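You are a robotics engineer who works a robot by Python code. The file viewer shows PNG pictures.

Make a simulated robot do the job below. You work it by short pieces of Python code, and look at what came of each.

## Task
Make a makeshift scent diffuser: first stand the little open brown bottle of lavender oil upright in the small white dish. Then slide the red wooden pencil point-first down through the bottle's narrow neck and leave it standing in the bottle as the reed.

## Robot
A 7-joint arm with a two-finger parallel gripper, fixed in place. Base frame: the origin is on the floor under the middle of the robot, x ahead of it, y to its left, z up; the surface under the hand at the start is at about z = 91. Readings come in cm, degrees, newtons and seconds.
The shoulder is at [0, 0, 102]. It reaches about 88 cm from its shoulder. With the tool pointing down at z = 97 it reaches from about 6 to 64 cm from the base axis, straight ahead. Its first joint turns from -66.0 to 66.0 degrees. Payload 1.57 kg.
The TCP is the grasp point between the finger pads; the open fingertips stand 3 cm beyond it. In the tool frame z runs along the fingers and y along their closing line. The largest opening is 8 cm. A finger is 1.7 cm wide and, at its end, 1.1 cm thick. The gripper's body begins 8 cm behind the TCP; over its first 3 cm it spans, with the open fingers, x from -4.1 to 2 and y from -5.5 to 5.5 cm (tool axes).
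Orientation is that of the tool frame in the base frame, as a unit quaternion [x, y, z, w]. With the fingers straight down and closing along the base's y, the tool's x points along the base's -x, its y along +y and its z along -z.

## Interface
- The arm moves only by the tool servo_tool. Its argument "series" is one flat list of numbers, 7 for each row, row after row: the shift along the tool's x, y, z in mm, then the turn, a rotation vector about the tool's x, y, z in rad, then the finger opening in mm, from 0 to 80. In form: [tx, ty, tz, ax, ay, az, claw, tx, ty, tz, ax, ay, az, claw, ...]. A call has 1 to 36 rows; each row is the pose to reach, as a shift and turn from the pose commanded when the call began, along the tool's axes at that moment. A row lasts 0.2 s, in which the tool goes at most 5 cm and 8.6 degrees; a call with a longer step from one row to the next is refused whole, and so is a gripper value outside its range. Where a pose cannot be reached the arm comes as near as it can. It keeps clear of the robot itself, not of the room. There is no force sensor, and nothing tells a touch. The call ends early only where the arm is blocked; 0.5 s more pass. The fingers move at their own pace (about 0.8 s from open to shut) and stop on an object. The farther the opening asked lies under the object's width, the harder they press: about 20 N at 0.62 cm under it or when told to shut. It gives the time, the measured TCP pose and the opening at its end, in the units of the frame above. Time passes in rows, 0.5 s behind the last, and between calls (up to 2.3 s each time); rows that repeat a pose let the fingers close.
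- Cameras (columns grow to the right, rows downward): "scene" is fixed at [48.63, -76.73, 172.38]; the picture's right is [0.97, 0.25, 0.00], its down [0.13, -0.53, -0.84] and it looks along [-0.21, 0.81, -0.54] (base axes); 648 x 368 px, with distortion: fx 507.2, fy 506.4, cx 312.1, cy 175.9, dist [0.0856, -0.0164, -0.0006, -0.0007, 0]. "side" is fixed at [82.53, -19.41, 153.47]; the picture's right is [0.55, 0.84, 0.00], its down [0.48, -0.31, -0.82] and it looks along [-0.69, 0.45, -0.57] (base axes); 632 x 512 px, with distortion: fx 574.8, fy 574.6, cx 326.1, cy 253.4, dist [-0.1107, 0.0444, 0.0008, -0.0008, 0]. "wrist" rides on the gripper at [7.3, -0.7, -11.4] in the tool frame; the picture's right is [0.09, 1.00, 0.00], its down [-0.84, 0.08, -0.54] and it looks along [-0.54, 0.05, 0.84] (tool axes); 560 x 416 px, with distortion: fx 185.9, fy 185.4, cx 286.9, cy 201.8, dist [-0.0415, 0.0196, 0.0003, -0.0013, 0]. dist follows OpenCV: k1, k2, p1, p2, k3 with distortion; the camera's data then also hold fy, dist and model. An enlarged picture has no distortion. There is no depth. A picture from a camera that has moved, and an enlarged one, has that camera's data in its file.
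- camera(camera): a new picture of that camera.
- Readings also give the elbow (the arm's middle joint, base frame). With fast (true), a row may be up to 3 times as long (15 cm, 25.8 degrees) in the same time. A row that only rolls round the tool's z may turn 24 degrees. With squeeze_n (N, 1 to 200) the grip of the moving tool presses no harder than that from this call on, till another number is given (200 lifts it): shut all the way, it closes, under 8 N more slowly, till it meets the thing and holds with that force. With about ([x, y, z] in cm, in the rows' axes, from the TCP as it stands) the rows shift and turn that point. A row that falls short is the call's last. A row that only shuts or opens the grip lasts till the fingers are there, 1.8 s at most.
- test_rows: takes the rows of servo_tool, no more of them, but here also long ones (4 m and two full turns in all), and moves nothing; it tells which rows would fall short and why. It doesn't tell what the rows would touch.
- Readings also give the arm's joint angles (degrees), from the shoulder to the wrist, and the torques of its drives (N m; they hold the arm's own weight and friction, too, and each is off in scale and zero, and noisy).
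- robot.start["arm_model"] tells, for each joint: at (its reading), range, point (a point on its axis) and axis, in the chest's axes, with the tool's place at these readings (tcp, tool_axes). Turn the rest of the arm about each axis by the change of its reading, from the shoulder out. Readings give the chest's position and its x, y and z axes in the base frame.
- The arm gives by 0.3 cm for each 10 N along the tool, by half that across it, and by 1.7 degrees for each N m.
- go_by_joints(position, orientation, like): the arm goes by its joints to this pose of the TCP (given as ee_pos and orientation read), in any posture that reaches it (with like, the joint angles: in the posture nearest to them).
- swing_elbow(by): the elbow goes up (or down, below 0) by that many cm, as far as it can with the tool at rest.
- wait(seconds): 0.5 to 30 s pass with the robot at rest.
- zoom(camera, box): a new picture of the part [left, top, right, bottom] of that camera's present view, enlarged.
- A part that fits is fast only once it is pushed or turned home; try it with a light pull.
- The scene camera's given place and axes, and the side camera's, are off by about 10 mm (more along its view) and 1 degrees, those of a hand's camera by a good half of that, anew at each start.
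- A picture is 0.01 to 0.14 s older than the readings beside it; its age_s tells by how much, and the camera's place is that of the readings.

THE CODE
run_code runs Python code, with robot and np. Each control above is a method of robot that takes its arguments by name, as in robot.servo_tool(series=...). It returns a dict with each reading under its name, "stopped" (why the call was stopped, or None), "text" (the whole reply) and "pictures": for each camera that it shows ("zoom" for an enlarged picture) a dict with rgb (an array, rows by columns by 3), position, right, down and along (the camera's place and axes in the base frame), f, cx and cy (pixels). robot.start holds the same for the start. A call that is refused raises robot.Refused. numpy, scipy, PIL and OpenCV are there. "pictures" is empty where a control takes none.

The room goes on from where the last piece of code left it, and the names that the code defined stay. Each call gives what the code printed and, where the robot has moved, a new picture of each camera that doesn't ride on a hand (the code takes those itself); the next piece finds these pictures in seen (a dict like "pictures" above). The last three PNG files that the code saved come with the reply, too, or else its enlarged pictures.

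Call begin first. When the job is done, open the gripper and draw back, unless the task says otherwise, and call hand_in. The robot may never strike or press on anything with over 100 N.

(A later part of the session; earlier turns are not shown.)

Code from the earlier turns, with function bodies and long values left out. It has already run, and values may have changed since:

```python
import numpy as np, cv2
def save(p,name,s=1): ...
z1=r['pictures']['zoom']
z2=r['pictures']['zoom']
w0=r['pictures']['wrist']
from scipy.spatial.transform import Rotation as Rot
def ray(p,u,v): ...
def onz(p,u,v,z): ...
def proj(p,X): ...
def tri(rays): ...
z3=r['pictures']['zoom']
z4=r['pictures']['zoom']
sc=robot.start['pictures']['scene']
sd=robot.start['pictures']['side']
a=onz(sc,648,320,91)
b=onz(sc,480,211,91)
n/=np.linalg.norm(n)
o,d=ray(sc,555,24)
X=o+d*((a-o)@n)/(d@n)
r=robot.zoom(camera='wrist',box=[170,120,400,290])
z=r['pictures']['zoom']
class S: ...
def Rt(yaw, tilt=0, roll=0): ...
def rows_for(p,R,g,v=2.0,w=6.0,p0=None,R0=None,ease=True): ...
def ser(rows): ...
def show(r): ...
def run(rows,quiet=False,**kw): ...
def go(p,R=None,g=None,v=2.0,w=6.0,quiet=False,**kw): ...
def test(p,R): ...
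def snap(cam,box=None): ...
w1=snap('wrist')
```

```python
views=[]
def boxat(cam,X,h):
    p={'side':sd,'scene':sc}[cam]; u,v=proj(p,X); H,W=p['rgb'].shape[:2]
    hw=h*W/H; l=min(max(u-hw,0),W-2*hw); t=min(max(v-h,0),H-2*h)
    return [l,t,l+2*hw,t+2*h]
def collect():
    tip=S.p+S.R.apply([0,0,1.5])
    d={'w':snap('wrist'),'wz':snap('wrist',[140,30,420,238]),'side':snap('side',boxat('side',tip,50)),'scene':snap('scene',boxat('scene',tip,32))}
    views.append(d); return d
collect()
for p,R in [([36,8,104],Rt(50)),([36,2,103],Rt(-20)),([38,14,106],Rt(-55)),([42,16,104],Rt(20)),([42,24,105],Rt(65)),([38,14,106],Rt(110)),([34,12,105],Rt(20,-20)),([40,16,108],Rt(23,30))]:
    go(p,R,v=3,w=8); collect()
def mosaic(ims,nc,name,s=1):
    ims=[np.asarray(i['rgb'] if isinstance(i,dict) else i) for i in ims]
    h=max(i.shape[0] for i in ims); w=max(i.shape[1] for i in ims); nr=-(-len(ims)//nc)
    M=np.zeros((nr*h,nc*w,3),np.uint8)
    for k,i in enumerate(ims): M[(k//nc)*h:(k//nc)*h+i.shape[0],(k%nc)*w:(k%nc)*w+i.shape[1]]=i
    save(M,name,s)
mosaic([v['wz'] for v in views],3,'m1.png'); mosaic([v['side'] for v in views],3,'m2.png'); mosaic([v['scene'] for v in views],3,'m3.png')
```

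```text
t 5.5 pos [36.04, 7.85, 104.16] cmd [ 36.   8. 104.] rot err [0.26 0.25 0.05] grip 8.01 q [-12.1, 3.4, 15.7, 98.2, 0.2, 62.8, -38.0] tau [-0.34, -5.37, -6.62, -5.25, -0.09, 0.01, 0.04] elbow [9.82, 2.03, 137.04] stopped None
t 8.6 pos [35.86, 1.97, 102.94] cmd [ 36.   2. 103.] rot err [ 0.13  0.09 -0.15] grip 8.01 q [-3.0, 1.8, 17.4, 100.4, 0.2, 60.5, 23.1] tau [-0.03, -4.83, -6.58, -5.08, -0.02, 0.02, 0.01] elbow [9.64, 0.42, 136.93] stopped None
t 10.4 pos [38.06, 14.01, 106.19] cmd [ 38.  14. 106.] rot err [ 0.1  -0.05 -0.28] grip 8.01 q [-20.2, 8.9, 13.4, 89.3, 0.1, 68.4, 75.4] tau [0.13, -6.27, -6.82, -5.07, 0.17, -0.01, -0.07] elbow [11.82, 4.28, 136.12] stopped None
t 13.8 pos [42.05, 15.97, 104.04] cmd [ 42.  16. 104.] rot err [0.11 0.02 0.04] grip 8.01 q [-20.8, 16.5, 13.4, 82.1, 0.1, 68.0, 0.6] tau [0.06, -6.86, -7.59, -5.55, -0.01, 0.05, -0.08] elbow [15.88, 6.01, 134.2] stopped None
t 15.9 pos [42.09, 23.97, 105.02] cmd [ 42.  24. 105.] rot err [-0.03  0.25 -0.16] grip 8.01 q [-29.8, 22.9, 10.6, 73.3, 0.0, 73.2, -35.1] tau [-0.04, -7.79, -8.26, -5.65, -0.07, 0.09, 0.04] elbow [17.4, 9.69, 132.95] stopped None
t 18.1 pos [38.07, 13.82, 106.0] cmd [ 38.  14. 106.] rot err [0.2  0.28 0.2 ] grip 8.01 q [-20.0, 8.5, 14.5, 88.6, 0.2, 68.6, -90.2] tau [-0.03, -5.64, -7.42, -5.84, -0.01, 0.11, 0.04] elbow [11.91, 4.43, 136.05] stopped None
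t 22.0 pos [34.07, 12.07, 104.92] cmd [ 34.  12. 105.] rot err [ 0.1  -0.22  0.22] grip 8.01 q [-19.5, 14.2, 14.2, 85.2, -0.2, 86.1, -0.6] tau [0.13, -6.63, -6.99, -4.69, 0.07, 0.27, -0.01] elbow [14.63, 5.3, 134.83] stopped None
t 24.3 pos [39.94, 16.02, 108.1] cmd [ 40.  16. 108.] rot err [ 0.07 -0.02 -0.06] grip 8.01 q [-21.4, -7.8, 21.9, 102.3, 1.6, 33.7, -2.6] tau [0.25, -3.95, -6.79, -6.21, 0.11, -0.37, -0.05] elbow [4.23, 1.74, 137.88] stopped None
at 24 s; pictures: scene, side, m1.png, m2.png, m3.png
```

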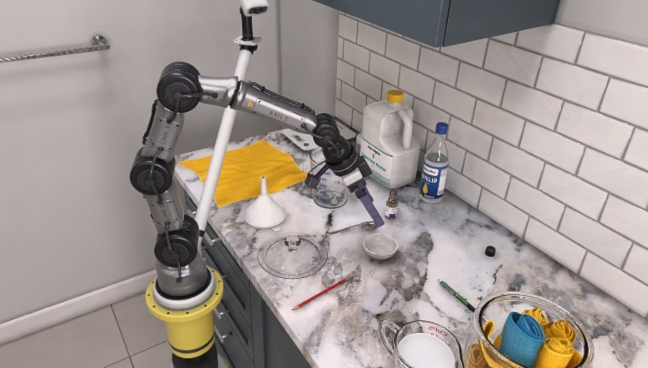

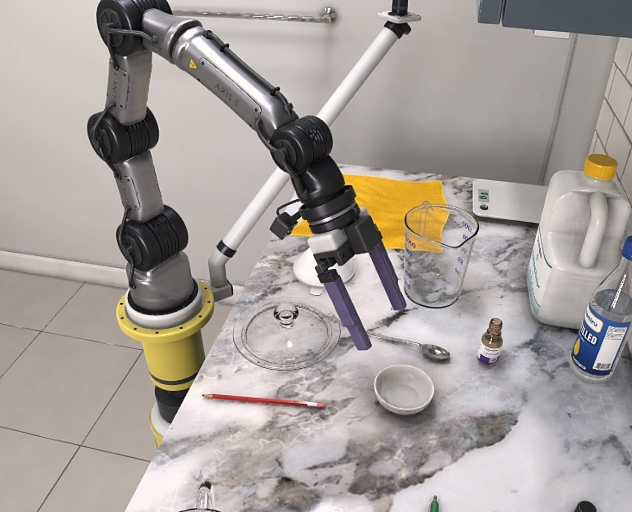

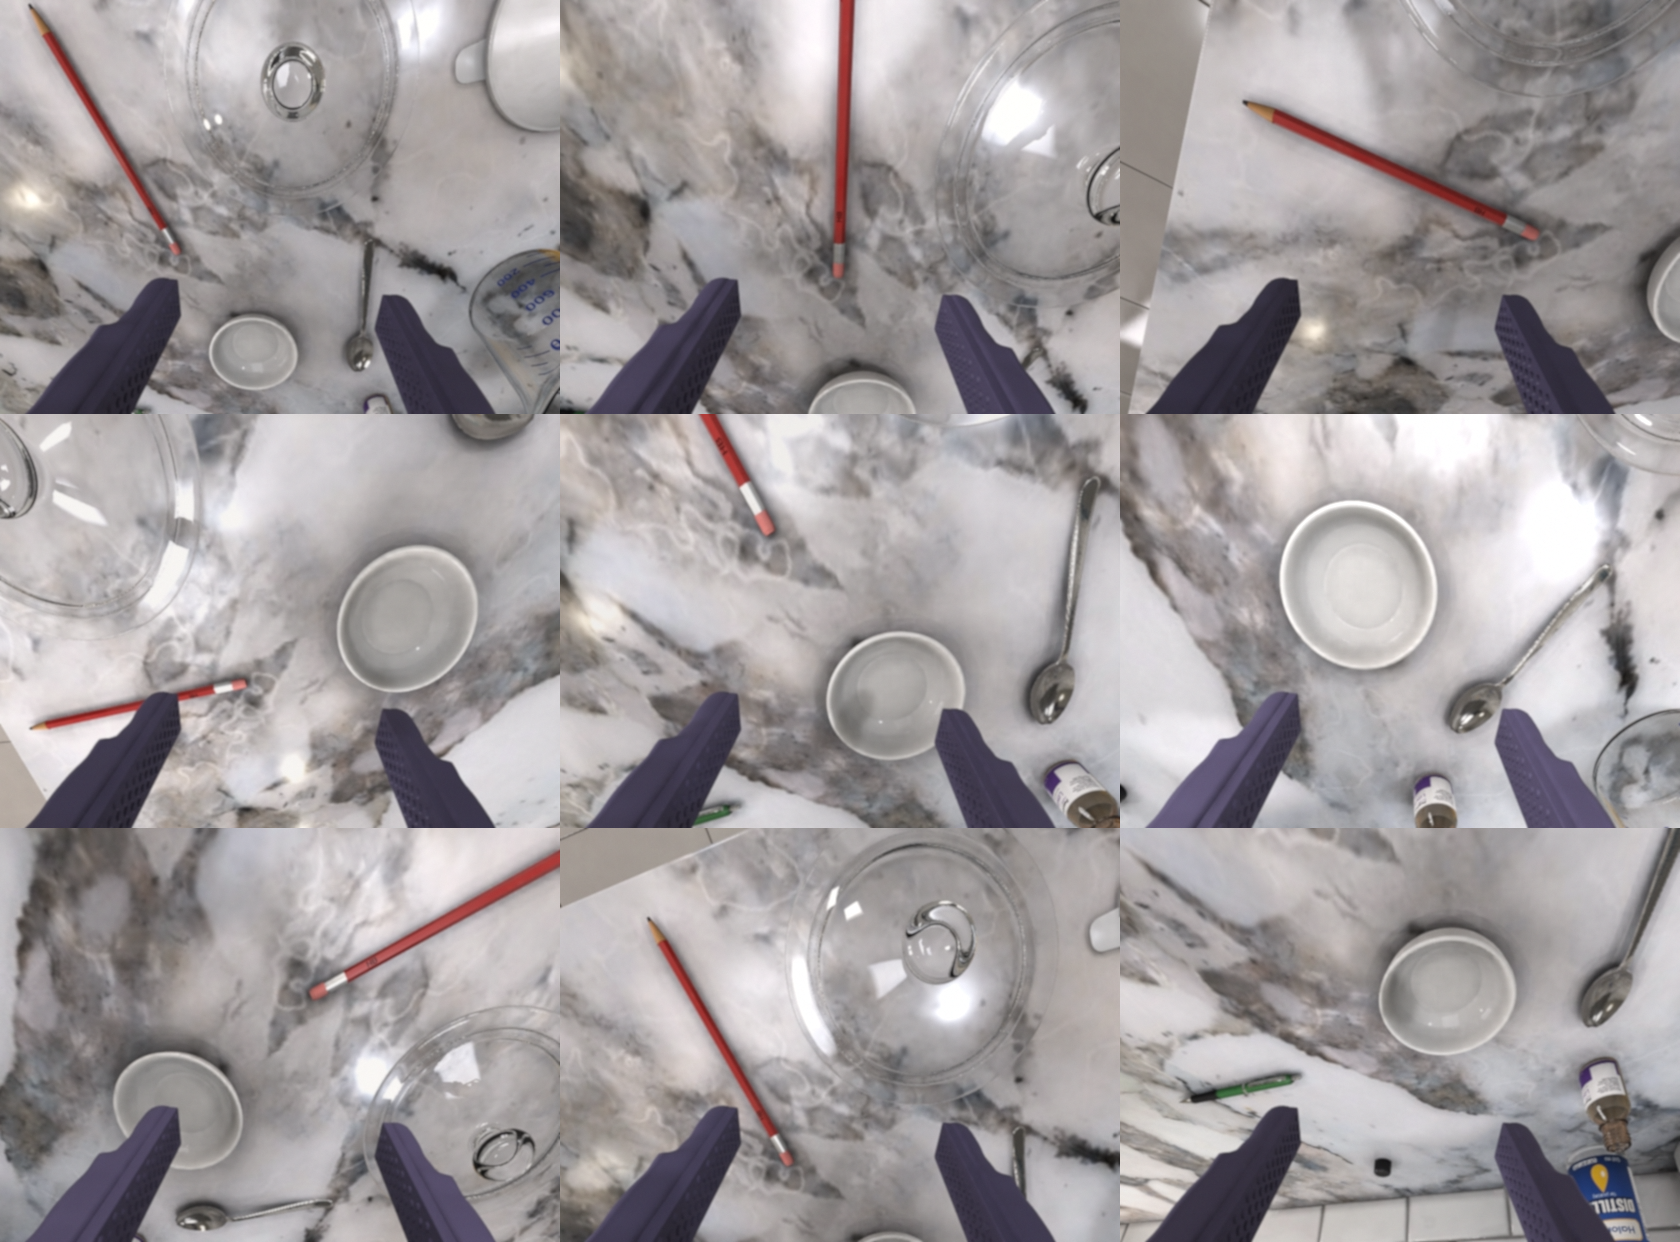

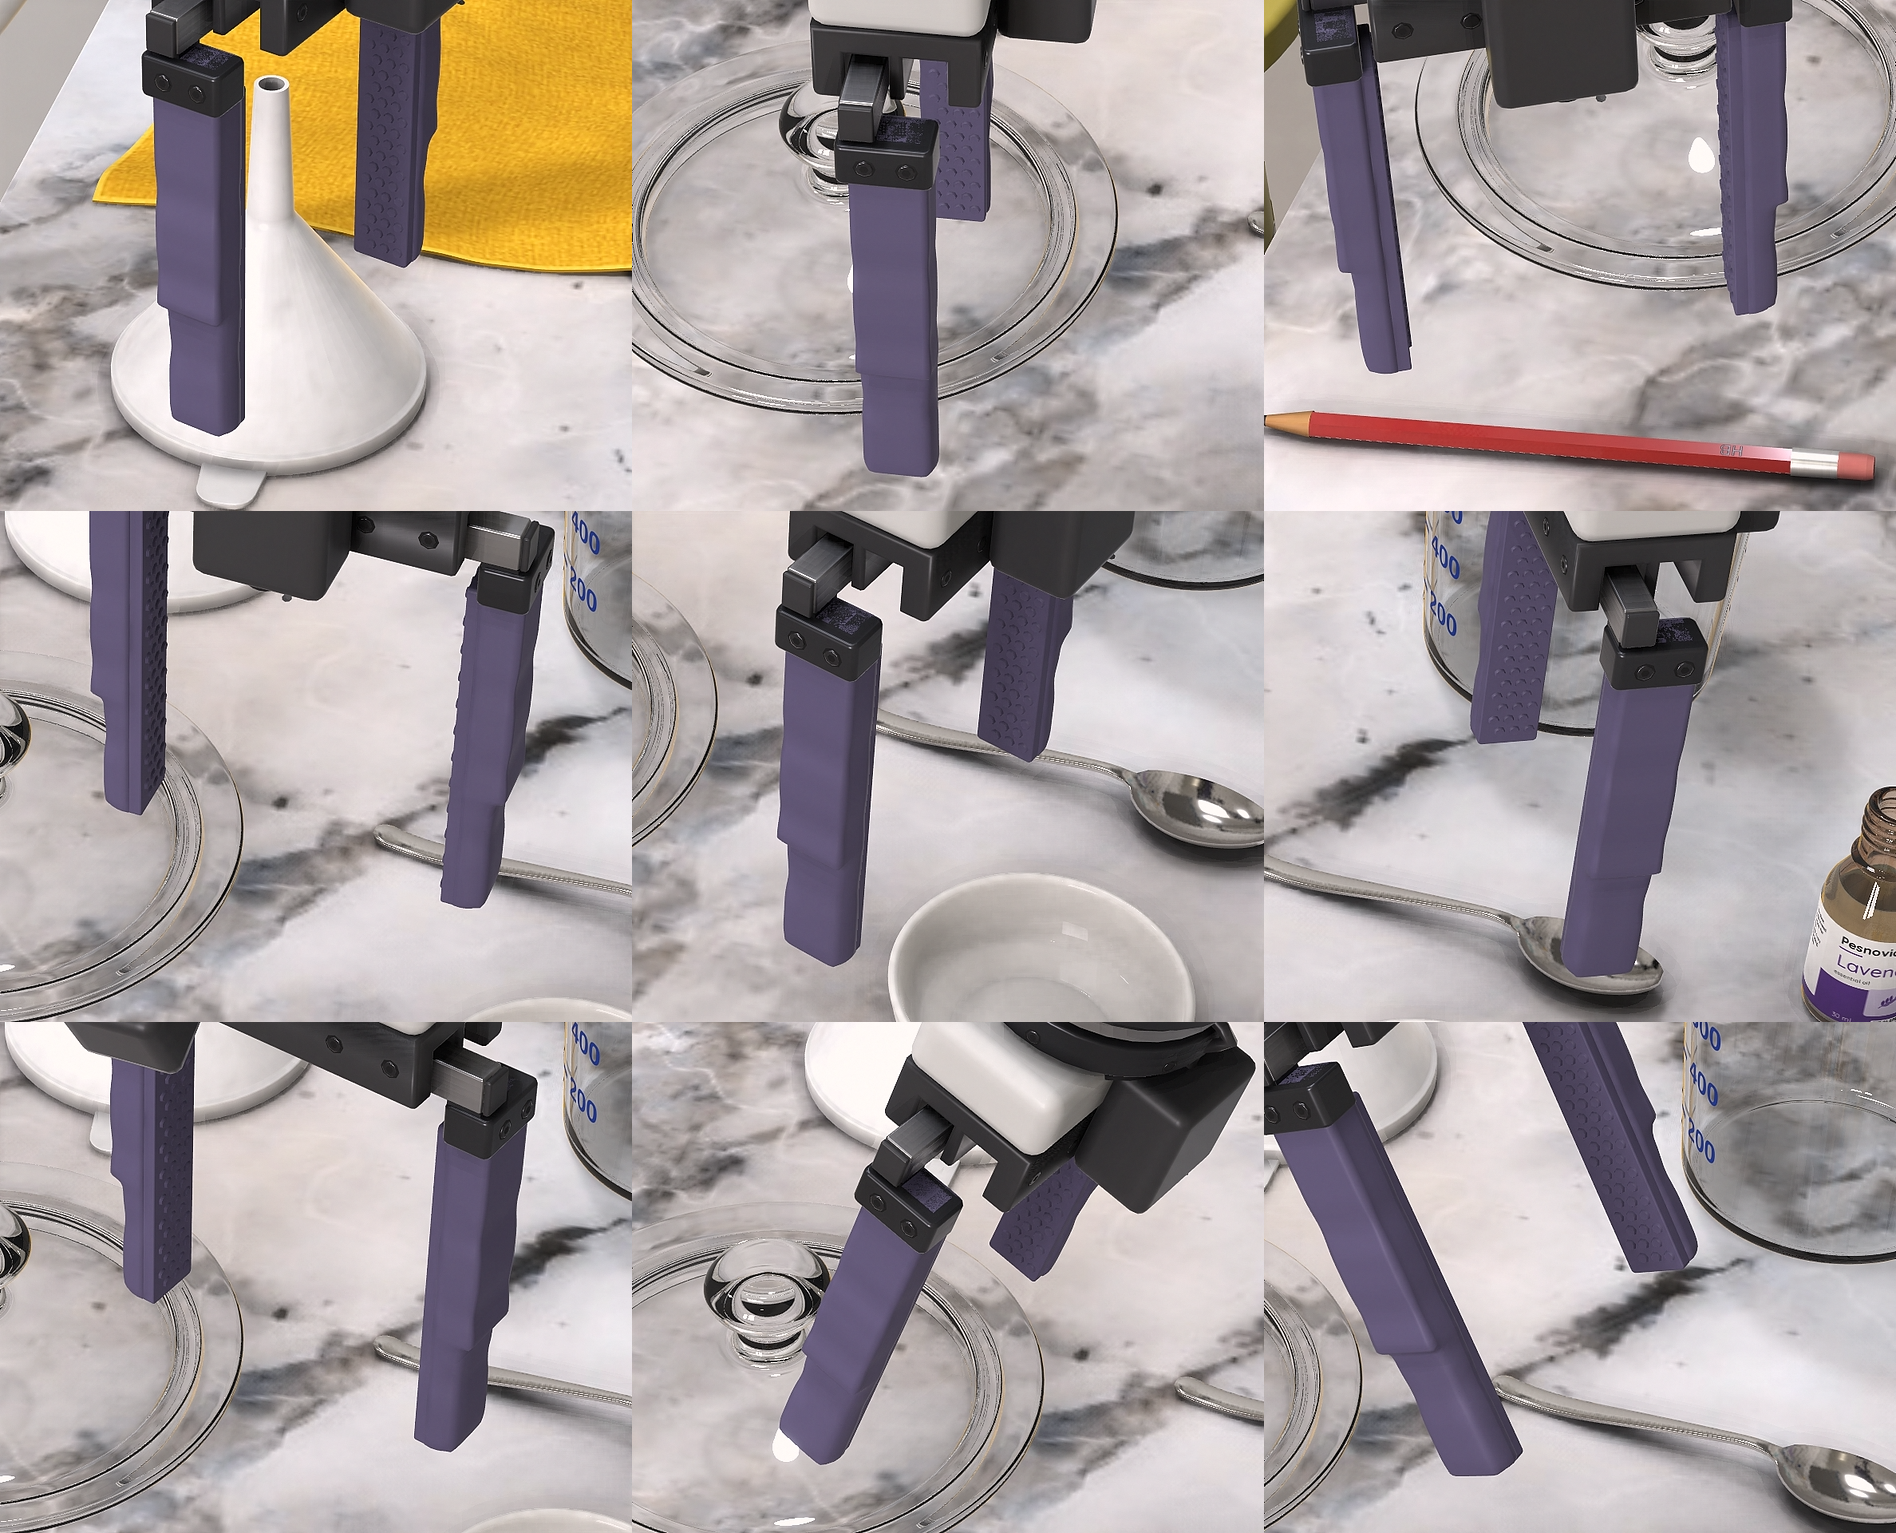

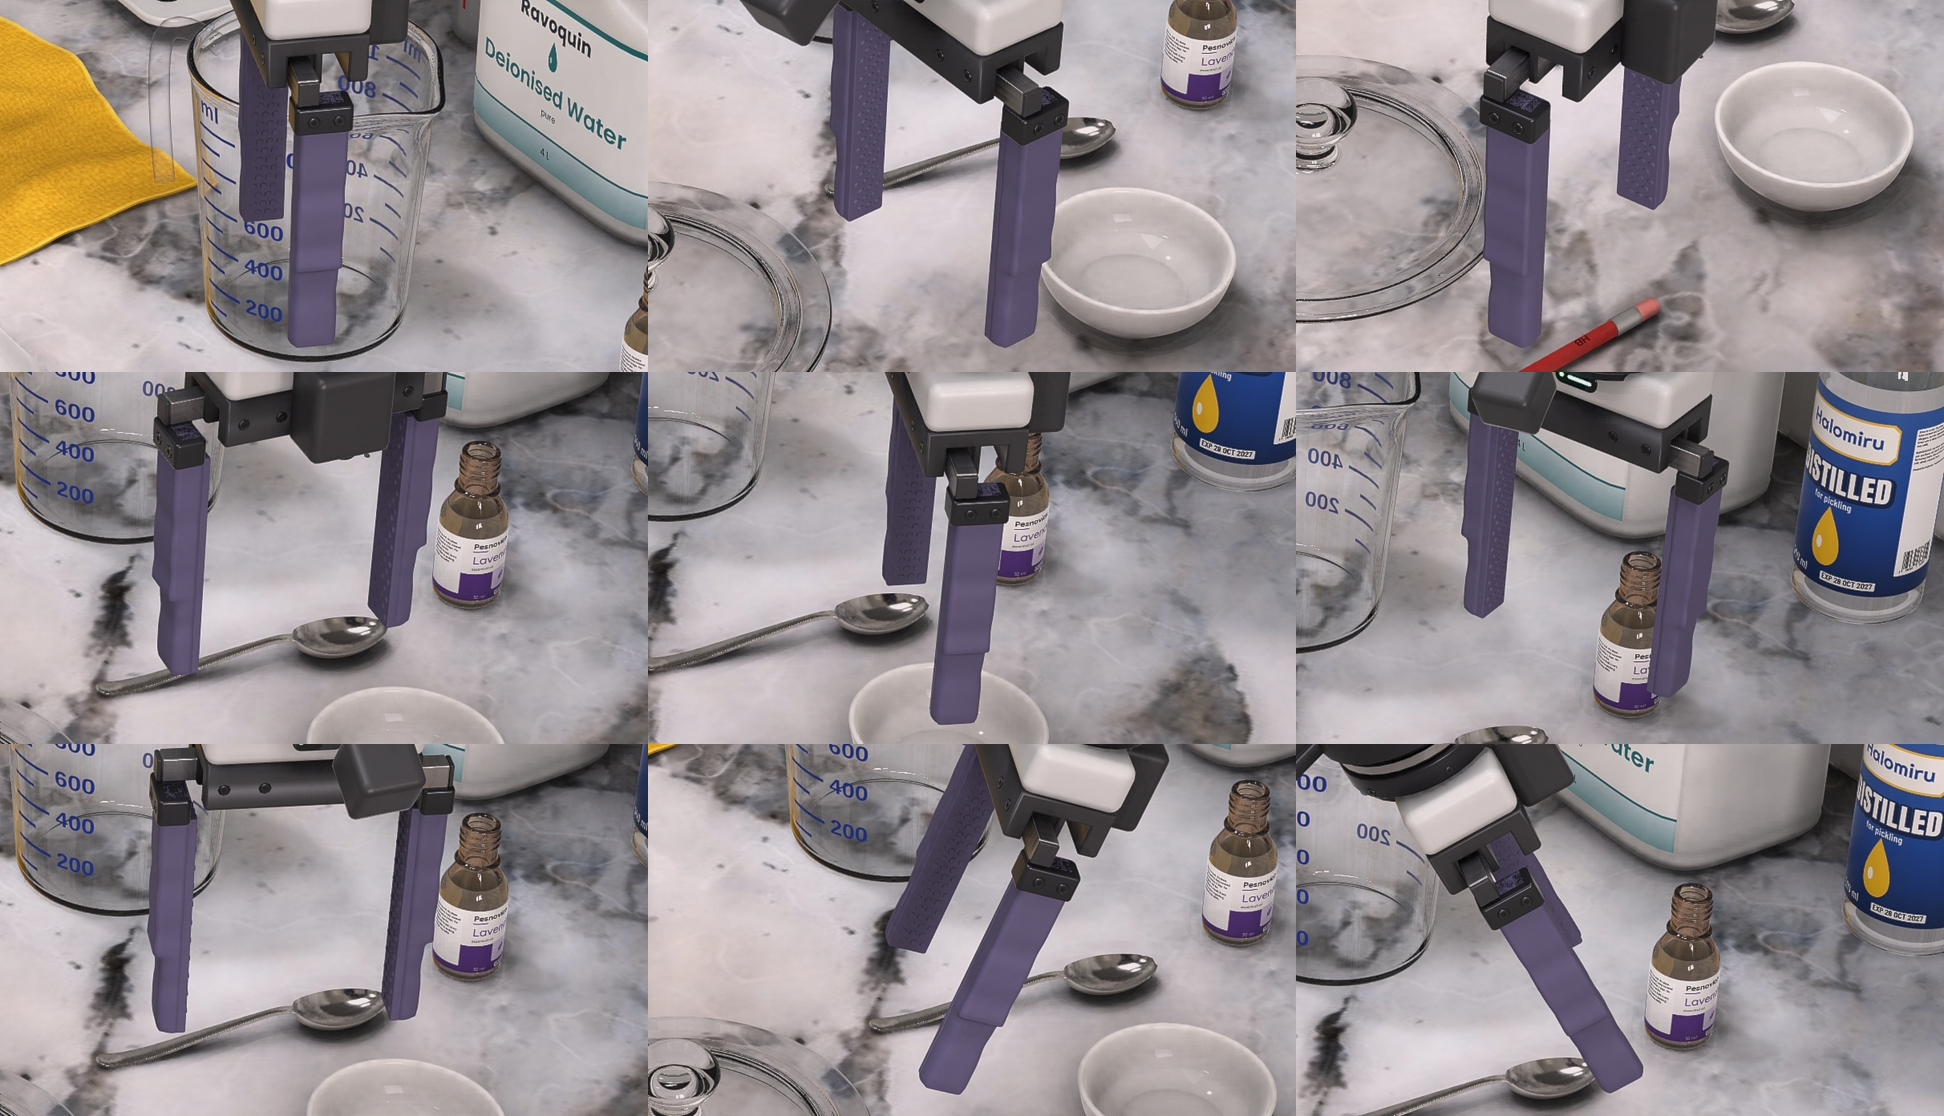

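```python
from scipy.optimize import least_squares
fixed=[snap('side',[180,290,370,444]),snap('side',[340,290,530,444]),snap('side',[200,370,390,512]),snap('side',[350,370,540,512]),
       snap('scene',[270,240,390,320]),snap('scene',[320,190,460,270]),snap('scene',[350,240,490,320])]
def Rc(p):
    M=np.stack([p['right'],p['down'],p['along']],1); return Rot.from_matrix(M)
def corr(p,x):
    # x: dict cam -> 6-vector (shift cm, rotvec rad) in camera's own axes
    q=dict(p); d=x[p['cam']]; R=Rc(p)
    q['position']=np.array(p['position'])+R.apply(d[:3]); M=(R*Rot.from_rotvec(d[3:])).as_matrix()
    q['right'],q['down'],q['along']=M[:,0],M[:,1],M[:,2]; return q
def projv(p,X):
    X=X-p['position']; z=X@p['along']; x=X@p['right']/z; y=X@p['down']/z
    if p.get('dist') is not None:
        k1,k2,p1,p2,k3=p['dist']; r2=x*x+y*y; k=1+k1*r2+k2*r2*r2+k3*r2**3
        x,y=x*k+2*p1*x*y+p2*(r2+2*x*x), y*k+p1*(r2+2*y*y)+2*p2*x*y
    return np.stack([x*p['f']+p['cx'],y*p.get('fy',p['f'])+p['cy']],-1),z
X0,Y0,RES=18,-15,0.08
NX,NY=550,700
gx,gy=np.meshgrid(X0+np.arange(NX)*RES,Y0+np.arange(NY)*RES)
def rect(p,z):
    uv,d=projv(p,np.stack([gx,gy,np.full_like(gx,z)],-1)); uv=uv.astype(np.float32)
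    rgb=np.asarray(p['rgb']).astype(np.uint8)
    im=cv2.remap(rgb,uv[...,0],uv[...,1],cv2.INTER_LINEAR)
    f=rgb.astype(int); bad=((f[...,2]-f[...,1]>14)&(f[...,0]>f[...,1]-2)&(f.max(2)<175))|(f.max(2)<35)
    m=(~cv2.dilate(cv2.morphologyEx(bad.astype(np.uint8),cv2.MORPH_OPEN,np.ones((5,5))),np.ones((9,9))).astype(bool)).astype(np.uint8)
    m=cv2.remap(m,uv[...,0],uv[...,1],cv2.INTER_NEAREST)*(d>0)
    return im,m
def hp(im):
    g=np.log(im.astype(np.float32).mean(2)+10); return cv2.GaussianBlur(g,(0,0),1.5)-cv2.GaussianBlur(g,(0,0),9)
imgs=[v['wz'] for v in views]+fixed
CAL={'wrist':np.zeros(6),'side':np.zeros(6),'scene':np.zeros(6)}; ZT=91.
excl=[((22.5,10.5),10.5),((42.6,18.5),7),((43,33),5),((25,37),9),((38,28),3.5),((33,26),2.5),((29,24),2.5)]
def match(srch,half=22,thr=0.7):
    C=[corr(p,CAL) for p in imgs]; RR=[rect(p,ZT) for p in C]; H=[hp(a) for a,_ in RR]
    out=[]
    for cy in range(half+srch,NY-half-srch,25):
        for cx in range(half+srch,NX-half-srch,25):
            P=np.array([X0+cx*RES,Y0+cy*RES])
            if any(np.linalg.norm(P-c)<r for c,r in excl): continue
            if P@[0.69,0.73]<13: continue
            a=np.array([27.,-5.5]);b=np.array([38,8.3]);t=np.clip((P-a)@(b-a)/((b-a)@(b-a)),0,1)
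            if np.linalg.norm(P-a-t*(b-a))<2.5: continue
            ok=[i for i in range(len(imgs)) if RR[i][1][cy-half:cy+half+1,cx-half:cx+half+1].all()]
            for i in ok:
                T=H[i][cy-half:cy+half+1,cx-half:cx+half+1]
                if T.std()<0.012: continue
                for j in ok:
                    if j<=i or (imgs[i]['cam']==imgs[j]['cam']!='wrist'): continue
                    Wd=H[j][cy-half-srch:cy+half+srch+1,cx-half-srch:cx+half+srch+1]
                    n=cv2.matchTemplate(Wd,T,cv2.TM_CCOEFF_NORMED); _,mx,_,(u,v)=cv2.minMaxLoc(n)
                    if mx<thr or u in(0,2*srch) or v in (0,2*srch): continue
                    du=0.5*(n[v,u-1]-n[v,u+1])/(n[v,u-1]-2*mx+n[v,u+1]); dv=0.5*(n[v-1,u]-n[v+1,u])/(n[v-1,u]-2*mx+n[v+1,u])
                    Q=P+RES*np.array([u+du-srch,v+dv-srch])
                    out.append((i,j,*projv(C[i],np.r_[P,ZT])[0],*projv(C[j],np.r_[Q,ZT])[0]))
    return np.array(out)
def onzv(p,uv,z):
    d=np.outer((uv[:,0]-p['cx'])/p['f'],p['right'])+np.outer((uv[:,1]-p['cy'])/p['f'],p['down'])+p['along']
    return p['position']+d*((z-p['position'][2])/d[:,2])[:,None]
nW=len(views)
def unpack(x): return {'wrist':x[:6],'side':x[6:12],'scene':x[12:18]},x[18],x[19:].reshape(nW,6)
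def camlist(x):
    c,z,pv=unpack(x)
    return [corr(p,{'wrist':c['wrist']+pv[k]}) if k<nW else corr(p,c) for k,p in enumerate(imgs)],z
def resid(x,M):
    C,z=camlist(x); A=np.zeros((len(M),3));B=A.copy()
    for k in range(len(imgs)):
        s=M[:,0]==k; A[s]=onzv(C[k],M[s,2:4],z); s=M[:,1]==k; B[s]=onzv(C[k],M[s,4:6],z)
    return (A-B)[:,:2]
sig=np.r_[[.6]*3,[.011]*3,[1.2]*3,[.018]*3,[1.2]*3,[.018]*3,1.0,([.04]*3+[.0015]*3)*nW]
x0=np.zeros(19+6*nW); x0[18]=91
x=x0.copy()
for srch,sc_ in [(40,.3),(12,.1),(6,.06)]:
    M=match(srch)
    def f(x):
        r=resid(x,M); n=np.linalg.norm(r,axis=1,keepdims=True)+1e-9
        r=r/n*np.sqrt(np.log1p((n/sc_)**2))*0.5
        return np.r_[r.ravel(),(x-x0)/sig]
    x=least_squares(f,x,x_scale=sig,max_nfev=30).x
    CAL,ZT,pv=unpack(x); n=np.linalg.norm(resid(x,M),axis=1)
    print(len(M),'median',np.median(n),'ZT',ZT,{k:(v[:3],np.degrees(v[3:])) for k,v in CAL.items()})
print(pv[:,:3],np.degrees(pv[:,3:]))
```

```text
1874 median 0.0639361260056012 ZT 90.93178723626616 {'wrist': (array([ 0.39, -0.39,  1.37]), array([-0.3 ,  0.44,  0.8 ])), 'side': (array([ 0.16, -0.57, -0.57]), array([ 0.13,  0.13, -0.5 ])), 'scene': (array([-0.34,  0.4 , -2.09]), array([ 1.25,  0.81, -0.4 ]))}
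1739 median 0.026342386992061987 ZT 90.9499282222582 {'wrist': (array([ 0.4 , -0.36,  1.34]), array([-0.3 ,  0.42,  0.86])), 'side': (array([ 0.09, -0.67, -0.74]), array([ 0.1 ,  0.19, -0.48])), 'scene': (array([-0.47,  0.75, -2.35]), array([ 1.46,  0.89, -0.32]))}
1653 median 0.02251975629214713 ZT 90.95768386365454 {'wrist': (array([ 0.39, -0.34,  1.31]), array([-0.3 ,  0.41,  0.89])), 'side': (array([ 0.04, -0.65, -0.83]), array([ 0.13,  0.23, -0.46])), 'scene': (array([-0.54,  0.73, -2.48]), array([ 1.47,  0.93, -0.29]))}
[[ 0.01  0.02  0.04]
 [ 0.02  0.    0.01]
 [-0.01  0.01  0.05]
 [ 0.02 -0.02  0.02]
 [ 0.02 -0.03 -0.02]
 [ 0.03 -0.03 -0.01]
 [-0.05  0.    0.02]
 [-0.02 -0.01 -0.04]
 [-0.03  0.04 -0.05]] [[-0.09  0.04  0.06]
 [ 0.    0.05 -0.02]
 [-0.04 -0.03 -0.05]
 [ 0.05  0.05  0.04]
 [ 0.06  0.03  0.03]
 [ 0.05  0.05  0.03]
 [ 0.01 -0.08 -0.02]
 [ 0.03 -0.05  0.01]
 [-0.08 -0.05 -0.07]]
at 24 s; pictures: 064_zoom.png, 065_zoom.png, 066_zoom.png
```

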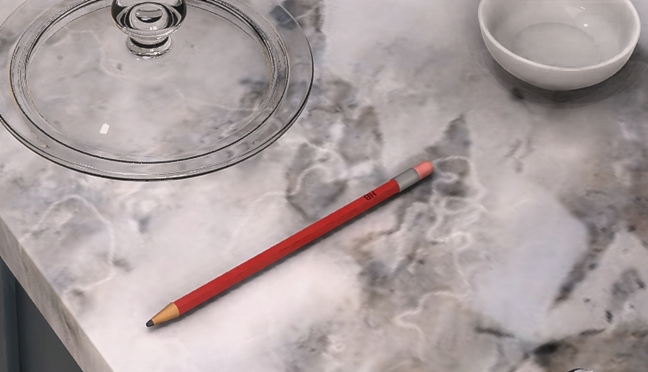

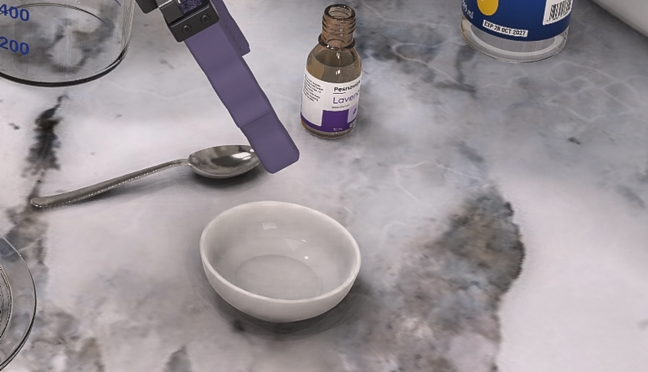

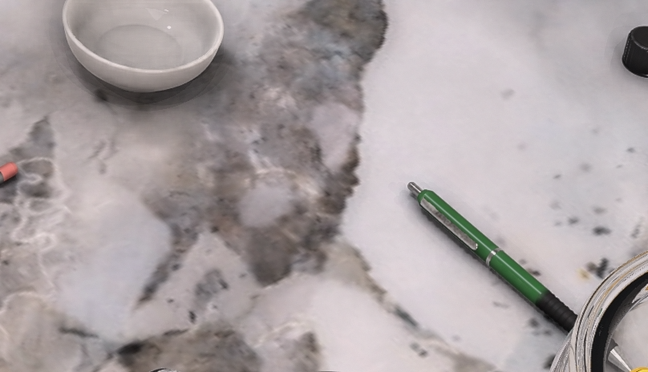

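```python
def C_(p,cam=None):
    p=dict(p)
    if cam: p['cam']=cam
    return corr(p,CAL)
def draw(im,p,pts,col=(0,255,0),closed=False,s=1):
    uv=(projv(p,np.array(pts,float))[0]+0.5)*s-0.5
    cv2.polylines(im,[np.round(uv*16).astype(np.int32)],closed,col,1,cv2.LINE_AA,4)
def fingers(im,p,g=8.0,s=1):
    for sg in(1,-1):
        loc=np.array([[.85,sg*g/2,3],[-.85,sg*g/2,3],[-.85,sg*(g/2+1.1),3],[.85,sg*(g/2+1.1),3]])
        draw(im,p,p['tp']+p['tR'].apply(loc),closed=True,s=s)
def img(p,s=1):
    a=np.ascontiguousarray(np.asarray(p['rgb']).astype(np.uint8)).copy()
    return a if s==1 else cv2.resize(a,None,fx=s,fy=s,interpolation=cv2.INTER_CUBIC)
for cam,nm in(('side','m1.png'),('scene','m2.png'),('wz','m3.png')):
    L=[]
    for k in(0,2,3,5,7,8):
        p=C_(views[k][cam]); a=img(p); fingers(a,p); L.append(a)
    mosaic(L[:1] if cam=='wz' else L,1 if cam=='wz' else 3,nm,2 if cam=='wz' else 1)
Z1,Z2,Z3,Z4=C_(z1,'side'),C_(z2,'side'),C_(z3,'scene'),C_(z4,'scene')
print('tip',tri([ray(Z2,81,237),ray(Z4,121,319)]))
print('eraser',tri([ray(Z2,506,270),ray(Z4,447,137)]))
print('mouth',tri([ray(Z1,479,127),ray(Z3,358,52)]))
print('dish',tri([ray(Z1,177,338),ray(Z3,305,265)]))
```

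```text
tip (array([27.11, -3.84, 91.3 ]), [0.00552776135519736, 0.0055277613552162635])
eraser (array([38.06,  9.85, 91.42]), [0.029881171517061097, 0.02988117151706918])
mouth (array([44.01, 36.04, 98.93]), [0.01544534934451908, 0.015445349344519242])
dish (array([43.  , 19.99, 93.8 ]), [0.006682363902330065, 0.006682363902334852])
at 24 s; pictures: m1.png, m2.png, m3.png
```

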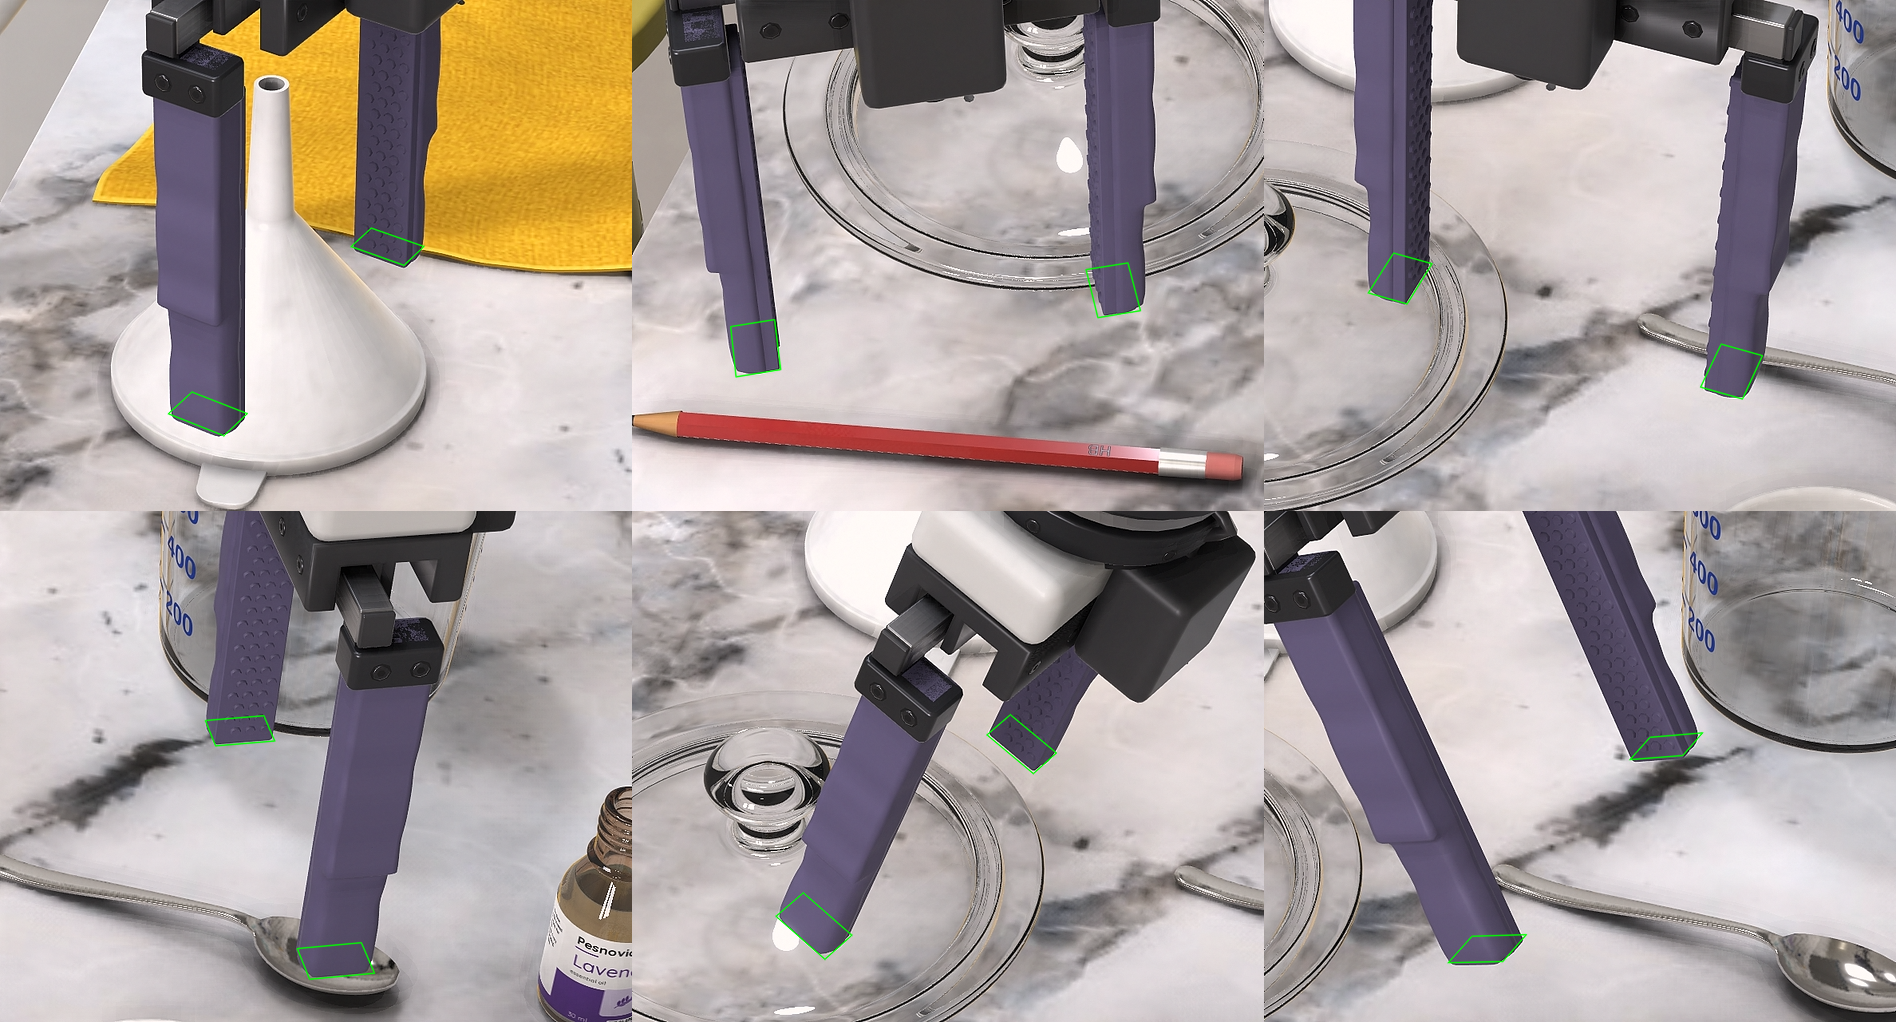

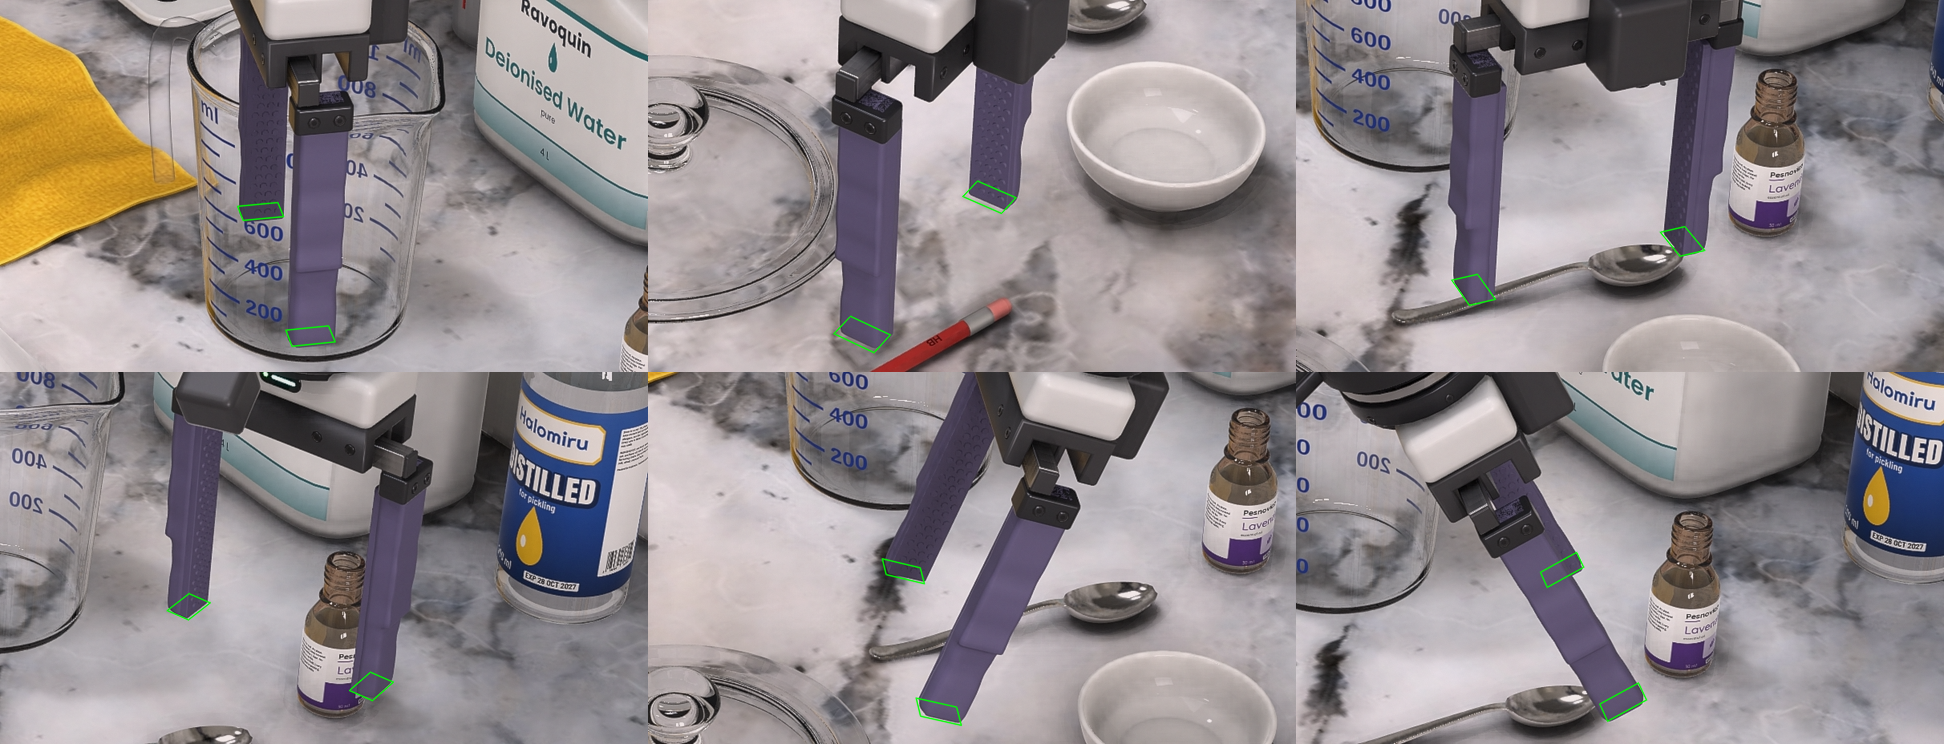

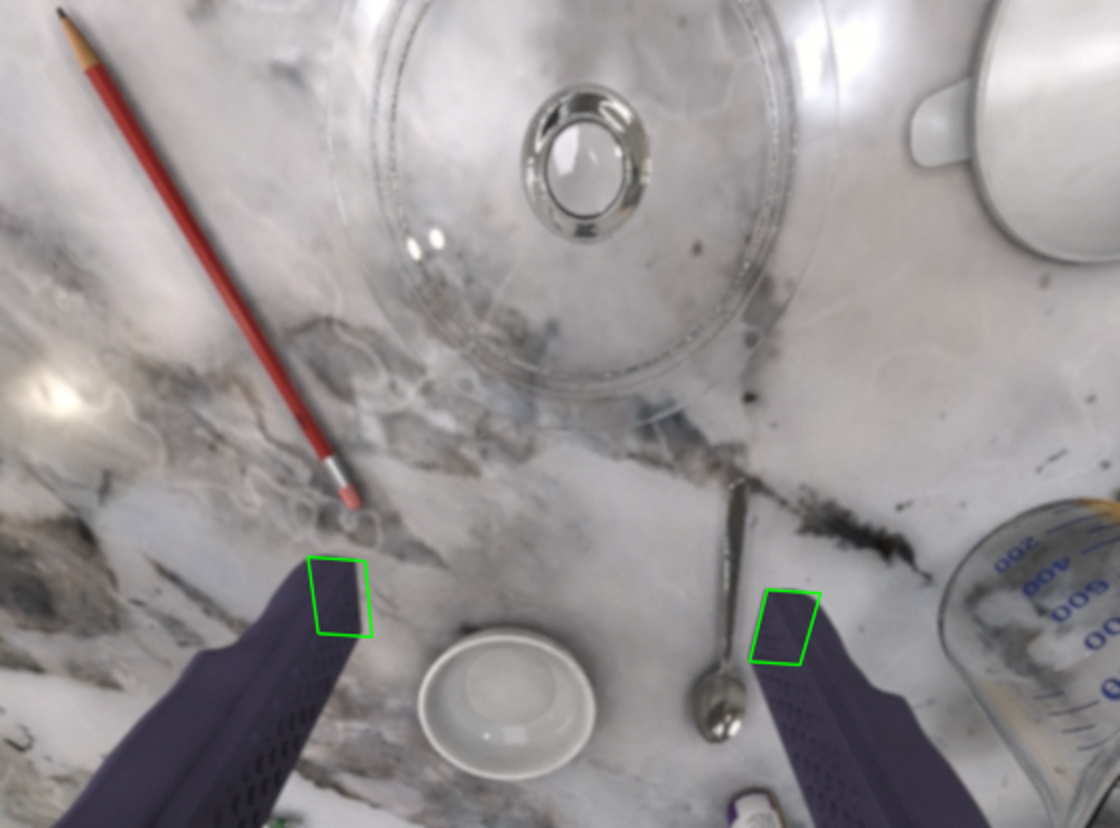

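```python
def circ(c,r,z,n=60):
    t=np.linspace(0,2*np.pi,n); return np.stack([c[0]+r*np.cos(t),c[1]+r*np.sin(t),np.full(n,z)],1)
sdC=C_(sd,'side'); scC=C_(sc,'scene')
def boxat(cam,X,h):
    p={'side':sdC,'scene':scC}[cam]; u,v=proj(p,X); H,W=p['rgb'].shape[:2]
    hw=h*W/H; l=min(max(u-hw,0),W-2*hw); t=min(max(v-h,0),H-2*h)
    return [l,t,l+2*hw,t+2*h]
def look(X,hs=43,hc=31):
    return C_(snap('side',boxat('side',X,hs))),C_(snap('scene',boxat('scene',X,hc)))
B=np.array([44.01,36.04]); D=np.array([43.0,20.0])
pb=look([*B,95],32,22); pd_=look([*D,92.5],32,22)
L=[]
for p in pb:
    a=img(p,1.5)
    for r,z in[(1.6,91.2),(1.6,95.8),(0.85,98.93),(0.55,98.93)]: draw(a,p,circ(B,r,z),s=1.5)
    L+= [img(p,1.5),a]
mosaic(L,2,'m1.png')
L=[]
for p in pd_:
    a=img(p,1.5)
    for r,z in[(4.1,93.8),(2.1,91.5)]: draw(a,p,circ(D,r,z),s=1.5)
    L+= [img(p,1.5),a]
mosaic(L,2,'m2.png')
```

```text
at 24 s; pictures: m1.png, m2.png
```

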